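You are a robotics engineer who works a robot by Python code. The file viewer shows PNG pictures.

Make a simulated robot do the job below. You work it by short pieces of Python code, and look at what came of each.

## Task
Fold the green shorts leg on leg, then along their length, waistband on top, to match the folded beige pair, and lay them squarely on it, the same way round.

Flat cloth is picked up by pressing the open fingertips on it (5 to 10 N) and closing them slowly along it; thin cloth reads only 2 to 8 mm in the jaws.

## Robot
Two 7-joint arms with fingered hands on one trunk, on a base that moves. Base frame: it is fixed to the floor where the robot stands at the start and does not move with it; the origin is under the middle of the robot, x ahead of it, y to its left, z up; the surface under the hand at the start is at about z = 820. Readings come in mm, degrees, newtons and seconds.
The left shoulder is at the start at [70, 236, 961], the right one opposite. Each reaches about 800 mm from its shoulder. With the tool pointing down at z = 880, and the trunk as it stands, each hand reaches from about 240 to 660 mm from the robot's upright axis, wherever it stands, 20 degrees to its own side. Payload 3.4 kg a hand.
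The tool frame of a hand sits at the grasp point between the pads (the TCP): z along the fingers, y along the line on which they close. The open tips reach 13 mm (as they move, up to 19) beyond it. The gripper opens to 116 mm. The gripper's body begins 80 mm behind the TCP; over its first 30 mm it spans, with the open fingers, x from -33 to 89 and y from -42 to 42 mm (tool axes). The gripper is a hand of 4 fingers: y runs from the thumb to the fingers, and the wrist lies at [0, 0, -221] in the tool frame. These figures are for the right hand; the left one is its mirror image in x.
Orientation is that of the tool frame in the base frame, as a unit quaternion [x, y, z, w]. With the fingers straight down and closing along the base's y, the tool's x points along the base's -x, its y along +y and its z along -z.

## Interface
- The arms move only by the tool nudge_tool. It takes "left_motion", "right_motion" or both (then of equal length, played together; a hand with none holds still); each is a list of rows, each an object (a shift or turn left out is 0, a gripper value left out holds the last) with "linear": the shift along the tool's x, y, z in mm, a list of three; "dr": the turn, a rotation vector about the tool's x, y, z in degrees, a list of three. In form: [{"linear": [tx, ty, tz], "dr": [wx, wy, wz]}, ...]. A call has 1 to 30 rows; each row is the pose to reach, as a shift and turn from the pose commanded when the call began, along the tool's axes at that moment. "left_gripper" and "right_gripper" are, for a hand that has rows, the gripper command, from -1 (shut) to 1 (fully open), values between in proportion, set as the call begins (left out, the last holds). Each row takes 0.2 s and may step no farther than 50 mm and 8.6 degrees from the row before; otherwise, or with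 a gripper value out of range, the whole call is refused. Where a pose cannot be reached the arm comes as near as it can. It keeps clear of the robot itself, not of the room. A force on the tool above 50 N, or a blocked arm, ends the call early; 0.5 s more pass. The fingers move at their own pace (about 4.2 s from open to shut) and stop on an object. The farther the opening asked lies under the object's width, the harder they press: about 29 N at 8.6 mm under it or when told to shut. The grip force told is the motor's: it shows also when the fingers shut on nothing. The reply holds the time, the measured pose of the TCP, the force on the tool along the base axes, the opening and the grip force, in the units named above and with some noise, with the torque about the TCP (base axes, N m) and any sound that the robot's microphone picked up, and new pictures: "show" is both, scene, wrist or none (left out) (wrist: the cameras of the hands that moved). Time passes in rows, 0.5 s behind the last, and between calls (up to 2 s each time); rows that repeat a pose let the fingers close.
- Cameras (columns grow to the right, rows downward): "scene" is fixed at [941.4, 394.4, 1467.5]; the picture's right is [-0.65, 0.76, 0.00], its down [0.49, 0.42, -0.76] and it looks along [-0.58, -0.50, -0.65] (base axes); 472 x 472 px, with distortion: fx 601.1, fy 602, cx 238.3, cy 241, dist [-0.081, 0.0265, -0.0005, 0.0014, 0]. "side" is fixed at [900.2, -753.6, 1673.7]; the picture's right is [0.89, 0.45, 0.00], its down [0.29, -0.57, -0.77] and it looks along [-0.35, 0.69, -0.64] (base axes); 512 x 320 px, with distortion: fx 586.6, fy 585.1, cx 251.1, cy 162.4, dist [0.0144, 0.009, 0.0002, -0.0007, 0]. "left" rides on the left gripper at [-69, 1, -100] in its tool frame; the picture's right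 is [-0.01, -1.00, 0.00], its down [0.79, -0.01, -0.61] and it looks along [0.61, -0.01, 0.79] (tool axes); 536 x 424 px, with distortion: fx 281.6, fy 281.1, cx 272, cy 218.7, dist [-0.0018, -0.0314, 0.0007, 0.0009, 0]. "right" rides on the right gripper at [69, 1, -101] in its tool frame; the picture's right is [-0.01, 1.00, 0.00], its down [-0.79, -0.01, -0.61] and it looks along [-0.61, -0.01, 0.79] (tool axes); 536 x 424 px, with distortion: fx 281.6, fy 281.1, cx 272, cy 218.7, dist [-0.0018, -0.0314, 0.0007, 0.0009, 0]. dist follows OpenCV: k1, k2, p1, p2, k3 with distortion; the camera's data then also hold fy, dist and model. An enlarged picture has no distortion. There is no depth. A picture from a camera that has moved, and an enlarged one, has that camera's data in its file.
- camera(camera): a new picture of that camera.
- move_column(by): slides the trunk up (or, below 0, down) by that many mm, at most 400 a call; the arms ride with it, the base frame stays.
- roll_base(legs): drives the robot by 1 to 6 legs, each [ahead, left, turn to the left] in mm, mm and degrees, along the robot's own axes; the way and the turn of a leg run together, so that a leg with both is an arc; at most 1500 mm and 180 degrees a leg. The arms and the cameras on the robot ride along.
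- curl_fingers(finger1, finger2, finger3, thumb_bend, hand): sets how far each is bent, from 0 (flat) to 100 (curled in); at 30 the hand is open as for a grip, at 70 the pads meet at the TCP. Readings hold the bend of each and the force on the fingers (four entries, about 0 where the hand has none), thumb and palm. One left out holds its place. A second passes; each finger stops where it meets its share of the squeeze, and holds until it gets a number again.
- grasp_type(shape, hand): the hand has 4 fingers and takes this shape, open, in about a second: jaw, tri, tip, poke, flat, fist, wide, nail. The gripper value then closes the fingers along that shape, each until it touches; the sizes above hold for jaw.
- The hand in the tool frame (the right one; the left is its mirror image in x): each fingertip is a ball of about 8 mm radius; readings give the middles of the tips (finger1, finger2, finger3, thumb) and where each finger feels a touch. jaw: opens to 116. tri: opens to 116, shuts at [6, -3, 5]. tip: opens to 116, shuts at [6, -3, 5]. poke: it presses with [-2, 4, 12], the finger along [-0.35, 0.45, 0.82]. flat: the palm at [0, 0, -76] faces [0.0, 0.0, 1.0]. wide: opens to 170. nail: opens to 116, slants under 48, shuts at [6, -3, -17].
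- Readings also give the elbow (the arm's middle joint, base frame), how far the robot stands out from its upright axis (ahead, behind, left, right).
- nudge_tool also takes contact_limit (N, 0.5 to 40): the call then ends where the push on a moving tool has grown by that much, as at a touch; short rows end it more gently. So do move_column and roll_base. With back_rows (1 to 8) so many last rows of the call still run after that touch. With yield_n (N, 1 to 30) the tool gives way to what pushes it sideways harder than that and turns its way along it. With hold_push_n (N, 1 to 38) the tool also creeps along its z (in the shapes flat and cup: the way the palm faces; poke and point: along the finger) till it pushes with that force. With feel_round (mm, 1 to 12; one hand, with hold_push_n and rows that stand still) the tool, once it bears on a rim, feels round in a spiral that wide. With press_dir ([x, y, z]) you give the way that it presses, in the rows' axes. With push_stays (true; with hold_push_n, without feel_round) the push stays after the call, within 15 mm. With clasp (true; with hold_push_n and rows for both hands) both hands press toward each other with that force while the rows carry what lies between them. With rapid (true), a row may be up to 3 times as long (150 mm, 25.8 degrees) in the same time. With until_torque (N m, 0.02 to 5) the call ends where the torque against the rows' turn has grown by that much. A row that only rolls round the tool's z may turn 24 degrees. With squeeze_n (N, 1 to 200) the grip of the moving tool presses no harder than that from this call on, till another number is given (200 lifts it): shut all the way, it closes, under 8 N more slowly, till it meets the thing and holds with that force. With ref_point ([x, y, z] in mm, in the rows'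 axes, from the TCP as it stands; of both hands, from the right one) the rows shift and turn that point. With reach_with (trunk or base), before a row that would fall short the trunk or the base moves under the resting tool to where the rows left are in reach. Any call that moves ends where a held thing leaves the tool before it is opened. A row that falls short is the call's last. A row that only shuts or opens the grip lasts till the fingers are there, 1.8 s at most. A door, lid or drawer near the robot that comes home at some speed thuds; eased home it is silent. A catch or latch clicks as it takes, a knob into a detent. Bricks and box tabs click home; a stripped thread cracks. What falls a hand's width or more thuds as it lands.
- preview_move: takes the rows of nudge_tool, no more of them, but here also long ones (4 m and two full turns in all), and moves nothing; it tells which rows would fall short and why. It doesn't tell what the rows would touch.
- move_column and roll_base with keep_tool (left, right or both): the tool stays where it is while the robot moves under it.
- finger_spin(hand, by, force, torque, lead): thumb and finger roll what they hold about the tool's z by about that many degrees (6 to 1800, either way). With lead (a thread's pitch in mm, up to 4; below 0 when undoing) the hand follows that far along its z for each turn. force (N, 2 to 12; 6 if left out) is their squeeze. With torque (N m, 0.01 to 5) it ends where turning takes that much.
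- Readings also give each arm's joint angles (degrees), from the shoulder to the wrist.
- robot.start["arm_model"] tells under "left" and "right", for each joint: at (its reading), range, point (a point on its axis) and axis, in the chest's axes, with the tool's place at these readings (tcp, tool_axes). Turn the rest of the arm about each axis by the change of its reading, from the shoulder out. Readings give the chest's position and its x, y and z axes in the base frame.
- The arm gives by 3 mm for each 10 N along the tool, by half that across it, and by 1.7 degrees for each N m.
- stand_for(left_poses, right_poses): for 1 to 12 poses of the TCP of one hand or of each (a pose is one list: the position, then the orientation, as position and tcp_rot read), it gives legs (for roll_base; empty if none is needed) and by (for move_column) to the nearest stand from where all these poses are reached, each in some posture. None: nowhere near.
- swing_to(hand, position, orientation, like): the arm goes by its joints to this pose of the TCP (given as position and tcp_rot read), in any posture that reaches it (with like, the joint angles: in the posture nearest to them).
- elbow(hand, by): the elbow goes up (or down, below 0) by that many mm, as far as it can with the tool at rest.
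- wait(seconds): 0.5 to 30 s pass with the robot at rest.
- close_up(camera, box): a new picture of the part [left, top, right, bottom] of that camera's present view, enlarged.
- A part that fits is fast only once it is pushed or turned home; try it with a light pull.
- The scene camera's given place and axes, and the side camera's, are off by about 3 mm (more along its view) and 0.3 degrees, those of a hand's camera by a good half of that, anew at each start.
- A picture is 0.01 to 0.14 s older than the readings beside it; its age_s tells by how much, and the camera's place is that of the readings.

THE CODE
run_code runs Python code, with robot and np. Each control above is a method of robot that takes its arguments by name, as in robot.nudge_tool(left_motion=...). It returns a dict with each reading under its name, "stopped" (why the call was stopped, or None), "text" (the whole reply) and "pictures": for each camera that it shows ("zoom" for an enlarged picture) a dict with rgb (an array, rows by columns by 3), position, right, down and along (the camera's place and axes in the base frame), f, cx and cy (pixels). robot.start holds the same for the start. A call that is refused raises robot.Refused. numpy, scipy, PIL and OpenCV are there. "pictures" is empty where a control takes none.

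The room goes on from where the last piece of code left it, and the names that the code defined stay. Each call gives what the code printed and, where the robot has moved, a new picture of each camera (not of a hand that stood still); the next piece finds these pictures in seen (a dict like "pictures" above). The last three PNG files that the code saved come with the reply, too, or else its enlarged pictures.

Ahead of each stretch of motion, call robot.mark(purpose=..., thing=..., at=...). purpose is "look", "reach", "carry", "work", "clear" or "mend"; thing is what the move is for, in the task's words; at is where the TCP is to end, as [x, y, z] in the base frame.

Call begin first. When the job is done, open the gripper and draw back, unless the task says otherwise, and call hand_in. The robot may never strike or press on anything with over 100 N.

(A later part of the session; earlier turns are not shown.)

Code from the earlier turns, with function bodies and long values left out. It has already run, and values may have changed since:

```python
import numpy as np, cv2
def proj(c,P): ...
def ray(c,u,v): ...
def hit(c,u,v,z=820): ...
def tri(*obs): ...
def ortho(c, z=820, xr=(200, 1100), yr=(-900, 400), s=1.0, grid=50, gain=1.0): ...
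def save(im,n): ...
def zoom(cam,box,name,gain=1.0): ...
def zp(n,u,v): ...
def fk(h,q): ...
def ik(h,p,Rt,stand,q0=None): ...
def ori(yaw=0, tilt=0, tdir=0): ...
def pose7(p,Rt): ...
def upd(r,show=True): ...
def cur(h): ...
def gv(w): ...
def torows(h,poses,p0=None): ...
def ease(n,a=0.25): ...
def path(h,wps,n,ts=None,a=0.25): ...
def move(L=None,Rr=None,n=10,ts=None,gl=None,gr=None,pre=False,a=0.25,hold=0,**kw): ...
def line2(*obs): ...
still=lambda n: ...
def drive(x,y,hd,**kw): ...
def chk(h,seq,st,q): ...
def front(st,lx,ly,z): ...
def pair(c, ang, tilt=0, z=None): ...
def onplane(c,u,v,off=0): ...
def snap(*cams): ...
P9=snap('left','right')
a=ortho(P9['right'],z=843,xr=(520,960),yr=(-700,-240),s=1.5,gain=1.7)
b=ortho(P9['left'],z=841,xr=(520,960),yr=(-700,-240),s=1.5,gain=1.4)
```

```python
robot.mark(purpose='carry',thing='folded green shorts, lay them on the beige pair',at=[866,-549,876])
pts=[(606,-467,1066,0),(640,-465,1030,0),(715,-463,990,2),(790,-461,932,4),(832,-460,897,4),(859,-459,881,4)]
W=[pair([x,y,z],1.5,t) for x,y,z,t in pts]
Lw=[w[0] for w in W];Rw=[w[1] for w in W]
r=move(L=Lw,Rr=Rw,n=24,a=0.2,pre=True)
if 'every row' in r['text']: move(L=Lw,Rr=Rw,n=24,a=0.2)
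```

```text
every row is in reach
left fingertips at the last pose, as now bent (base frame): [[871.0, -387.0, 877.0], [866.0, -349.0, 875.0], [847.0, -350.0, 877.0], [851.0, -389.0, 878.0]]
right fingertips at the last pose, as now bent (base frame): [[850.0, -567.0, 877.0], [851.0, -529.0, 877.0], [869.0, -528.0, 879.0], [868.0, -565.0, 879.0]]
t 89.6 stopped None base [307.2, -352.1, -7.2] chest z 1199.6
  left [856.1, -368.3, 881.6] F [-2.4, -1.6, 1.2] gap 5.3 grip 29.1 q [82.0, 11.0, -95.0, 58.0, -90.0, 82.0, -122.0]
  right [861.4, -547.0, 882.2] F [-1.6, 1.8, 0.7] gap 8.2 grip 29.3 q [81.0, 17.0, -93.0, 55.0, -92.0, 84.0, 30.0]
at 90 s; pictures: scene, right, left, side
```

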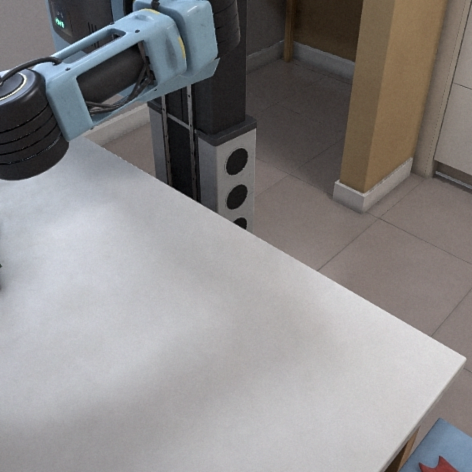

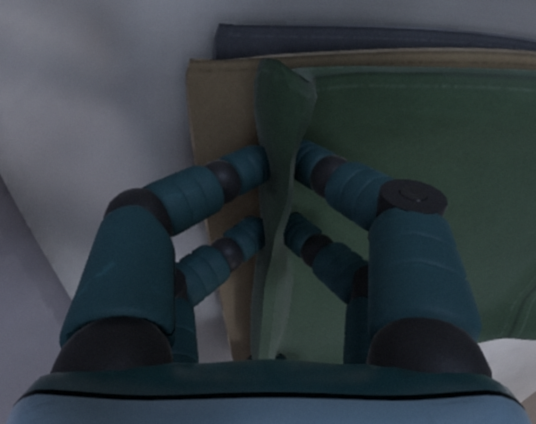

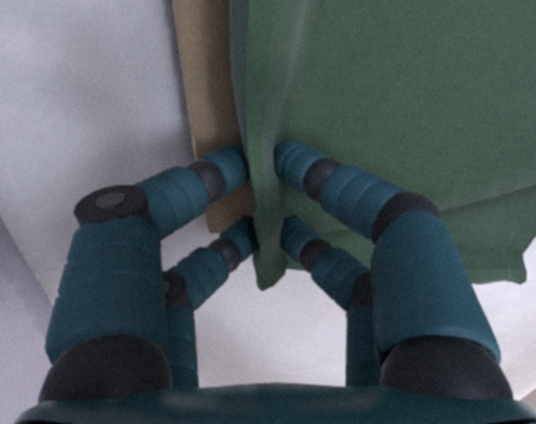

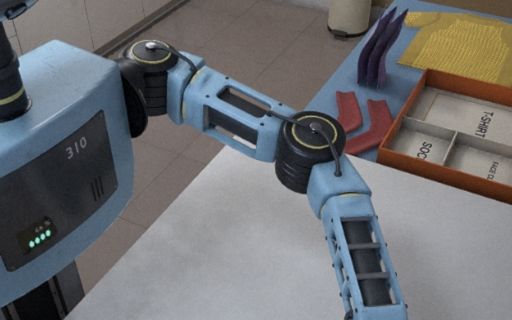

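```python
P10=snap('left','right')
def outline(im,xr,yr,s):
    pts=np.array([(888,-327),(891,-599),(628,-612),(624,-419),(665,-414),(695,-398),(692,-318),(704,-301),(855,-310)],float)
    q=np.stack([(yr[1]-pts[:,1])*s,(xr[1]-pts[:,0])*s],1).astype(np.int32); cv2.polylines(im,[q],True,(255,0,255),1); return im
xr=(560,960);yr=(-680,-240)
a=outline(ortho(P10['right'],z=858,xr=xr,yr=yr,s=1.6,gain=2.0),xr,yr,1.6);b=outline(ortho(P10['left'],z=850,xr=xr,yr=yr,s=1.6,gain=1.6),xr,yr,1.6)
save(np.hstack([b,a]),'o2.png')
zoom('left',[400,160,536,310],'z19_l',1.8)
zoom('right',[170,0,536,200],'z19_r',2.0)
```

```text
z19_l (421, 536, 3) 763.2 -275.8 164.9
z19_r (421, 536, 3) 375.0 139.0 388.3
at 90 s; pictures: o2.png, z19_l.png, z19_r.png
```

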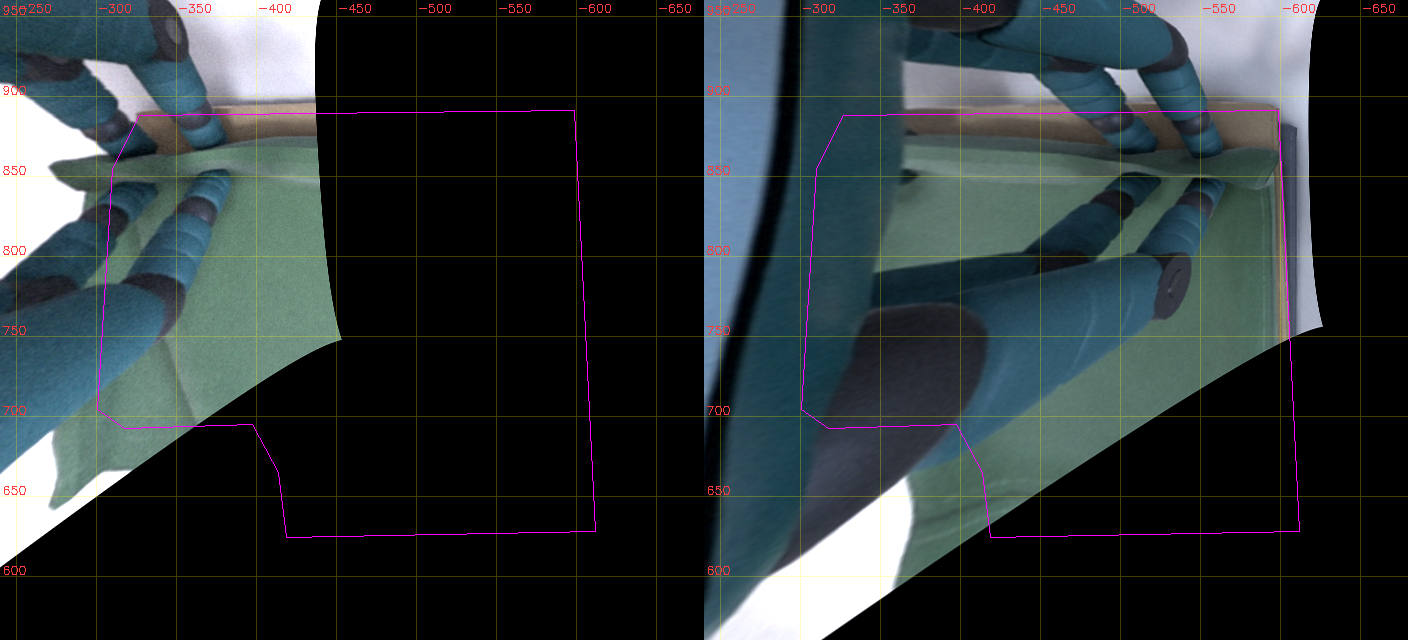

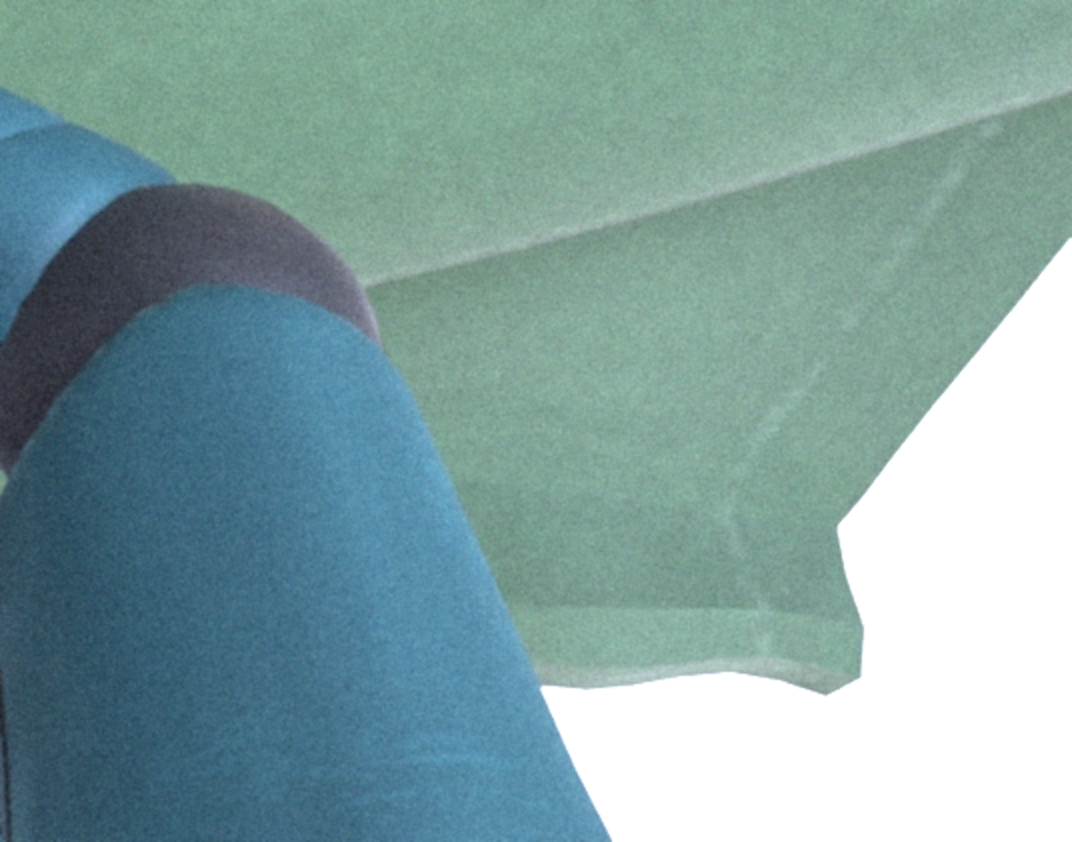

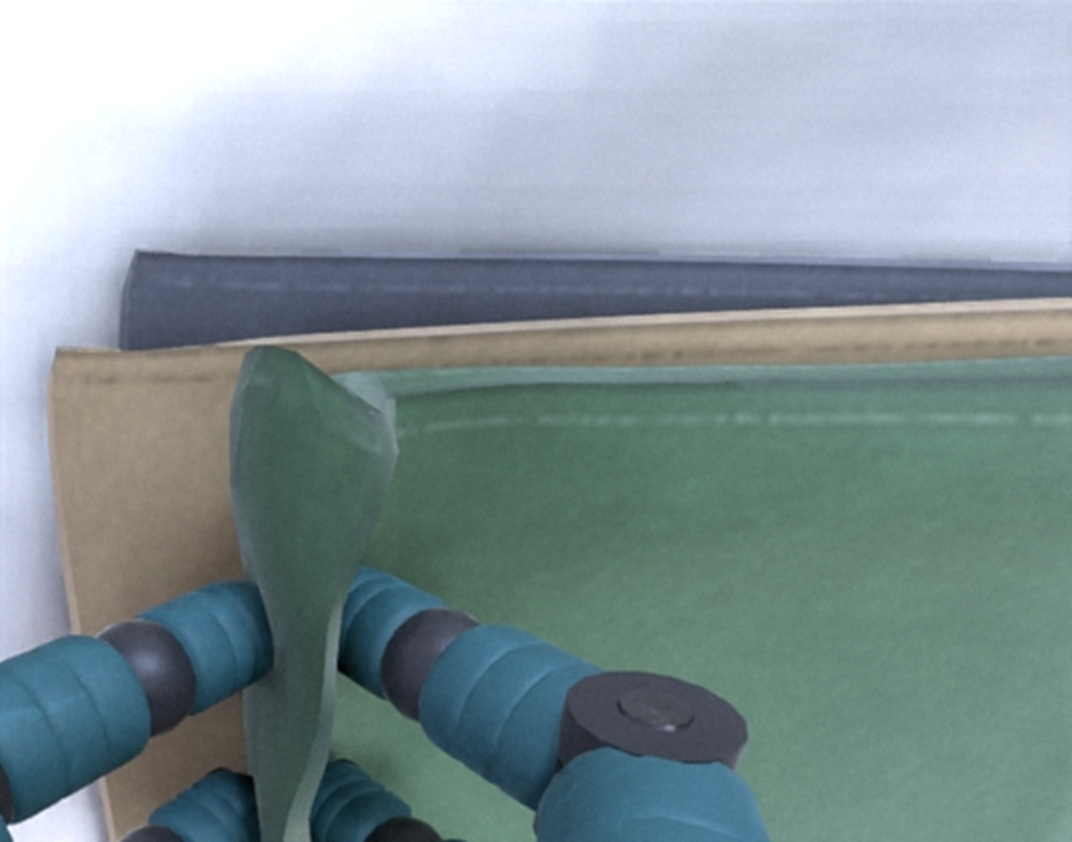

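```python
W=[pair([865,-463,880],1.8,3)]
move(L=[W[0][0]],Rr=[W[0][1]],n=3)
robot.mark(purpose='clear',thing='folded green shorts, let go and draw back',at=[765,-570,1060])
W=[pair([876,-463,884],1.8,-1),pair([882,-463,900],1.8,-3),pair([875,-463,945],1.8,-3)]
Lw=[w[0] for w in W];Rw=[w[1] for w in W]
r=move(L=Lw,Rr=Rw,n=12,ts=[0,.35,.7,1],a=0.1,pre=True)
if 'every row' in r['text']: move(L=Lw,Rr=Rw,n=12,ts=[0,.35,.7,1],a=0.1,gl=gv(70),gr=gv(70))
```

```text
t 90.7 stopped None base [307.2, -352.1, -7.2] chest z 1199.6
  left [862.6, -372.9, 880.1] F [-1.4, -1.1, 2.9] gap 5.3 grip 28.9 q [82.0, 9.0, -95.0, 57.0, -91.0, 81.0, -122.0]
  right [867.5, -551.9, 880.5] F [-2.5, 4.4, 1.7] gap 8.2 grip 29.1 q [81.0, 17.0, -93.0, 54.0, -92.0, 83.0, 28.0]
every row is in reach
left fingertips at the last pose, as now bent (base frame): [[887.0, -392.0, 942.0], [882.0, -354.0, 940.0], [863.0, -355.0, 939.0], [867.0, -394.0, 941.0]]
right fingertips at the last pose, as now bent (base frame): [[867.0, -574.0, 938.0], [868.0, -536.0, 938.0], [885.0, -535.0, 942.0], [884.0, -572.0, 942.0]]
t 94.3 stopped None base [307.2, -352.1, -7.2] chest z 1199.6
  left [871.3, -373.7, 944.4] F [0.5, 0.6, -0.4] gap 69.4 grip 0.1 q [89.0, 13.0, -94.0, 66.0, -92.0, 84.0, -116.0]
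  right [878.5, -553.8, 944.2] F [-0.3, 0.5, 0.0] gap 68.6 grip 0.1 q [87.0, 23.0, -91.0, 65.0, -93.0, 84.0, 34.0]
at 94 s; pictures: scene, right, left, side
```

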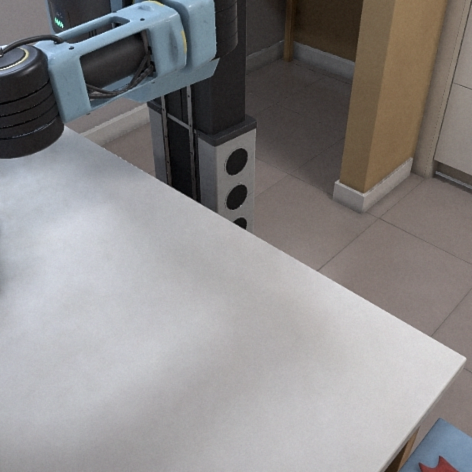

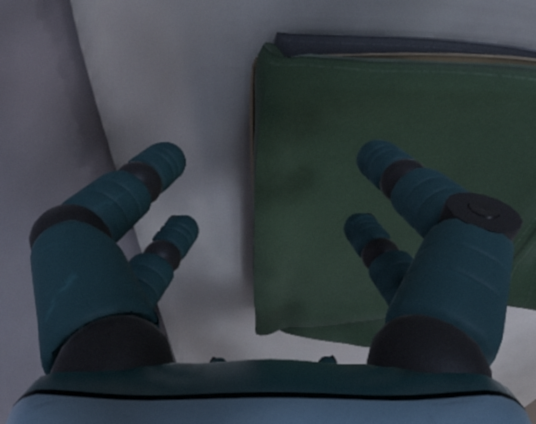

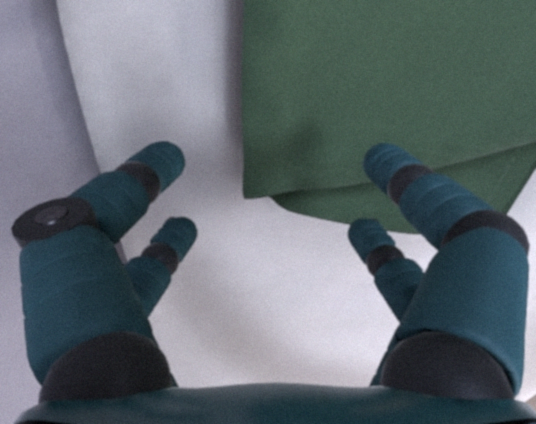

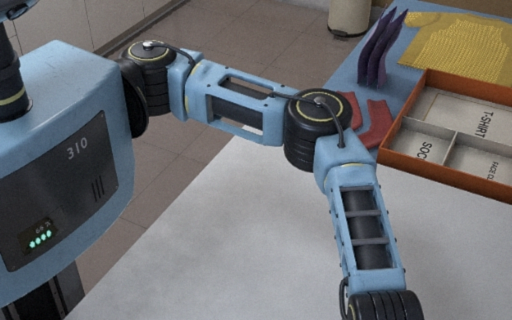

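```python
P11=snap('left','right')
robot.mark(purpose='clear',thing='folded green shorts, hands clear of the stack',at=[735,-585,1090])
Lw=[([820,-378,1030],ori(-87)),([700,-385,1090],ori(-88))]
Rw=[([835,-565,1030],ori(91)),([735,-585,1090],ori(90))]
r=move(L=Lw,Rr=Rw,n=10,pre=True)
if 'every row' in r['text']: move(L=Lw,Rr=Rw,n=10,gl=1,gr=1)
P12=snap('left','right')
xr=(560,960);yr=(-680,-240)
a=outline(ortho(P12['right'],z=866,xr=xr,yr=yr,s=1.6,gain=2.0),xr,yr,1.6);b=outline(ortho(P12['left'],z=862,xr=xr,yr=yr,s=1.6,gain=1.6),xr,yr,1.6)
save(np.hstack([b,a]),'o2.png')
zoom('right',[90,0,450,280],'z20_r',2.0)
zoom('left',[60,0,380,200],'z20_l',1.7)
```

```text
every row is in reach
left fingertips at the last pose, as now bent (base frame): [[744.0, -402.0, 1086.0], [744.0, -364.0, 1086.0], [656.0, -367.0, 1085.0], [658.0, -405.0, 1085.0]]
right fingertips at the last pose, as now bent (base frame): [[691.0, -604.0, 1085.0], [691.0, -566.0, 1084.0], [778.0, -566.0, 1085.0], [777.0, -603.0, 1085.0]]
t 96.7 stopped None base [307.2, -352.1, -7.2] chest z 1200.7
  left [700.3, -384.9, 1089.3] F [0.0, 0.5, -0.3] gap 115.7 grip 0.1 q [103.0, 22.0, -83.0, 103.0, -76.0, 98.0, -88.0]
  right [734.4, -585.0, 1089.5] F [0.1, 0.1, 0.3] gap 115.7 grip 0.0 q [100.0, 47.0, -82.0, 105.0, -80.0, 103.0, 52.0]
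z20_r (421, 536, 3) 401.9 272.0 330.0
z20_l (421, 536, 3) 449.1 360.3 411.6
at 97 s; pictures: scene, right, left, side, o2.png, z20_r.png, z20_l.png
```

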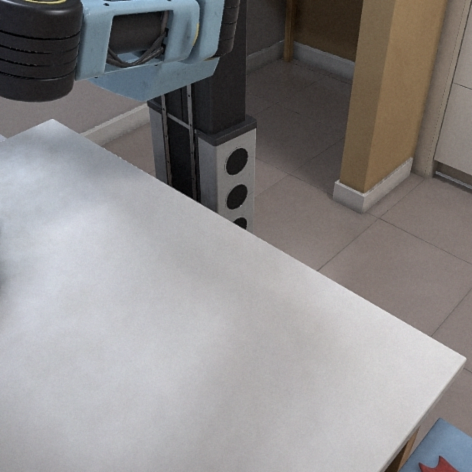

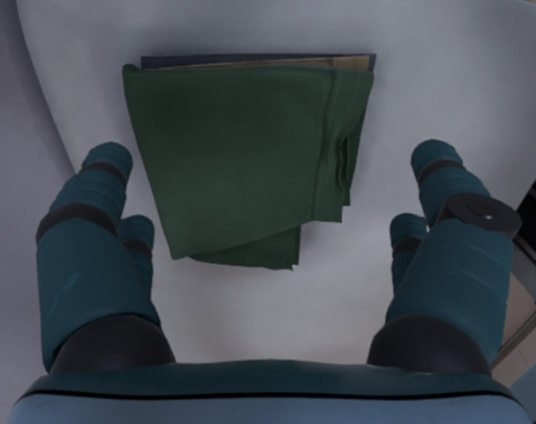

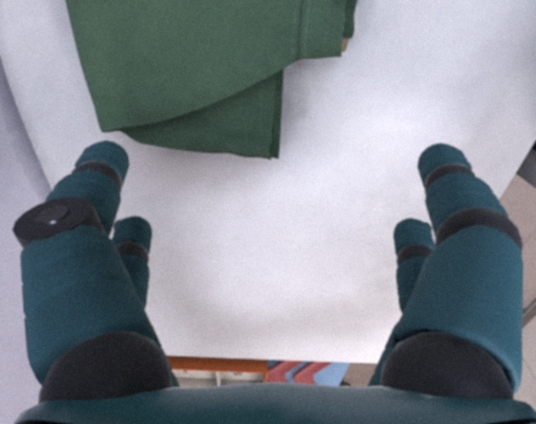

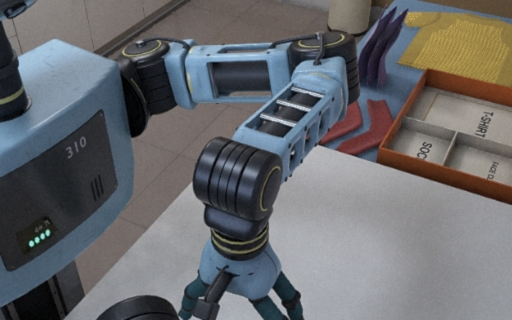

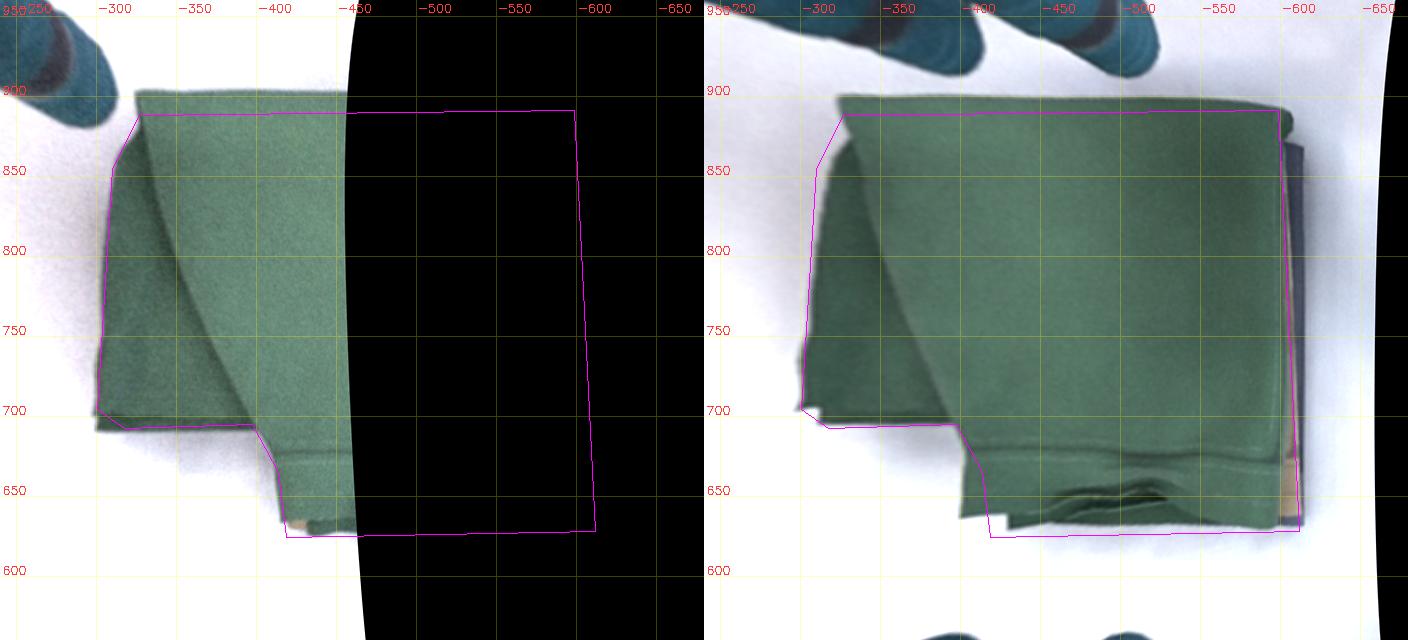

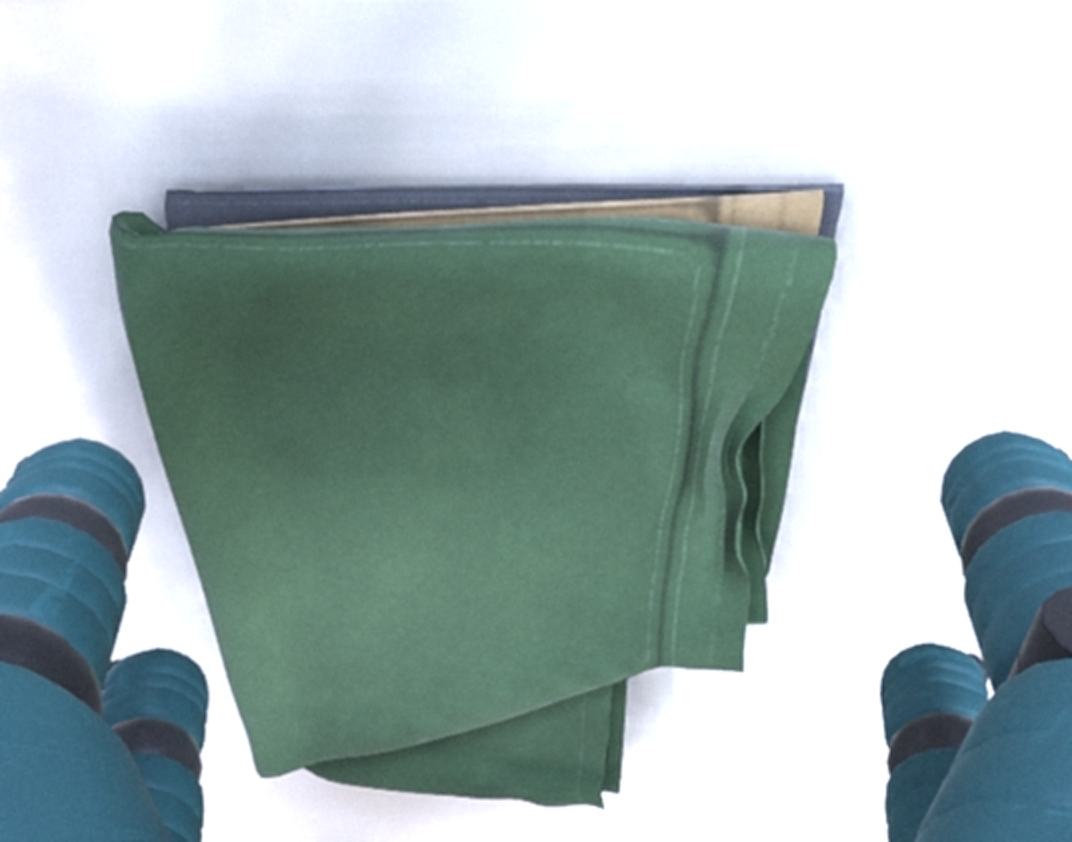

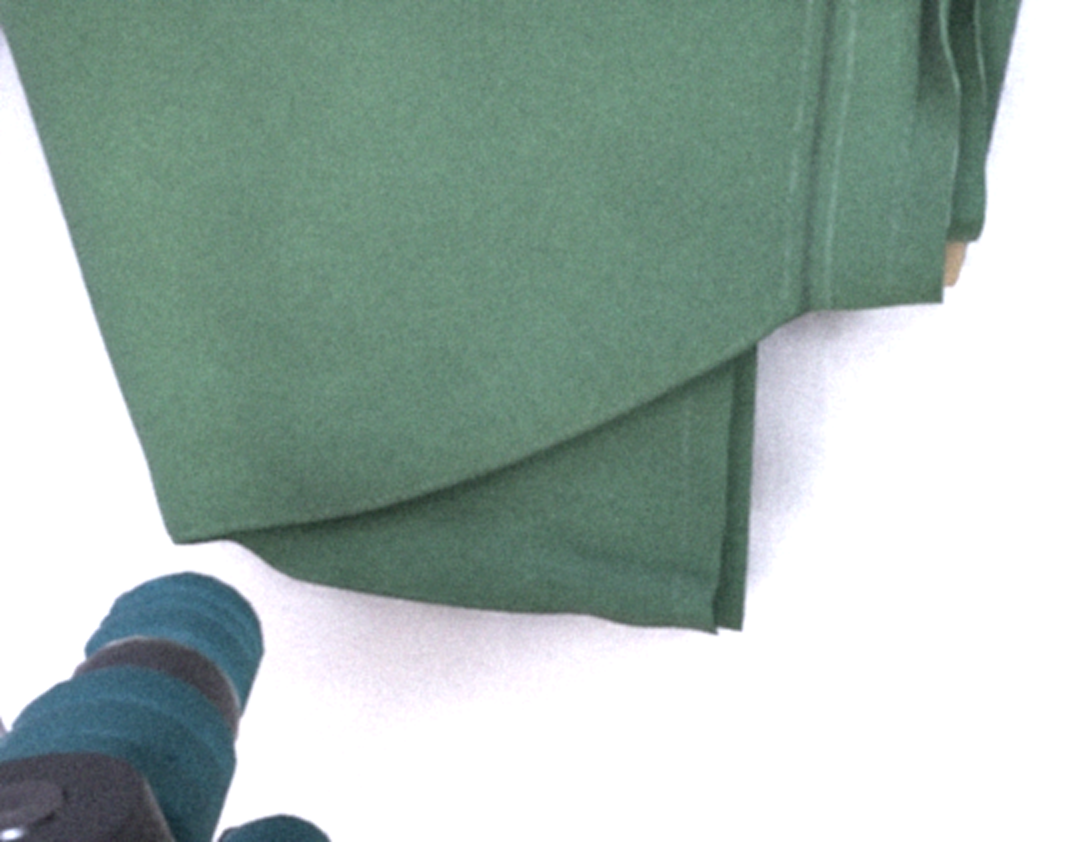

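```python
print('fold left corner',tri(zp('z20_r',262,776),zp('z20_l',176,542)),'beige (888,-327)')
print('fold right corner',tri(zp('z20_r',122,213),(P11['right'],267,43)),'beige (891,-599)')
print('waist left corner',tri(zp('z20_r',743,669),zp('z20_l',942,301)),'beige (624,-419)')
print('hem corner',tri(zp('z20_r',618,791),zp('z20_l',742,629)),'beige (704,-301)')
print('waist right corner',hit(*zp('z20_r',835,238),872).round(),'beige (628,-612)')
print('beige waist right corner now',hit(*zp('z20_r',824,190),845.5).round())
```

```text
fold left corner (array([ 896.48070057, -328.00843841,  869.91462869]), [0.10197221189597722, 0.10197221189611759]) beige (888,-327)
fold right corner (array([ 886.83327032, -606.65712832,  863.3016203 ]), [0.5389019518342448, 0.5389019518343736]) beige (891,-599)
waist left corner (array([ 640.30146154, -418.09574383,  888.27090352]), [1.8393852822618069, 1.8393852822619274]) beige (624,-419)
hem corner (array([ 690.86206446, -293.66299373,  848.9666739 ]), [1.9607462849281192, 1.9607462849281854]) beige (704,-301)
waist right corner [ 632. -599.  872.] beige (628,-612)
beige waist right corner now [ 631. -610.  846.]
at 97 s; pictures: none, as the robot has not moved
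```

Request:
hand_in()

```text
Handed in.
```

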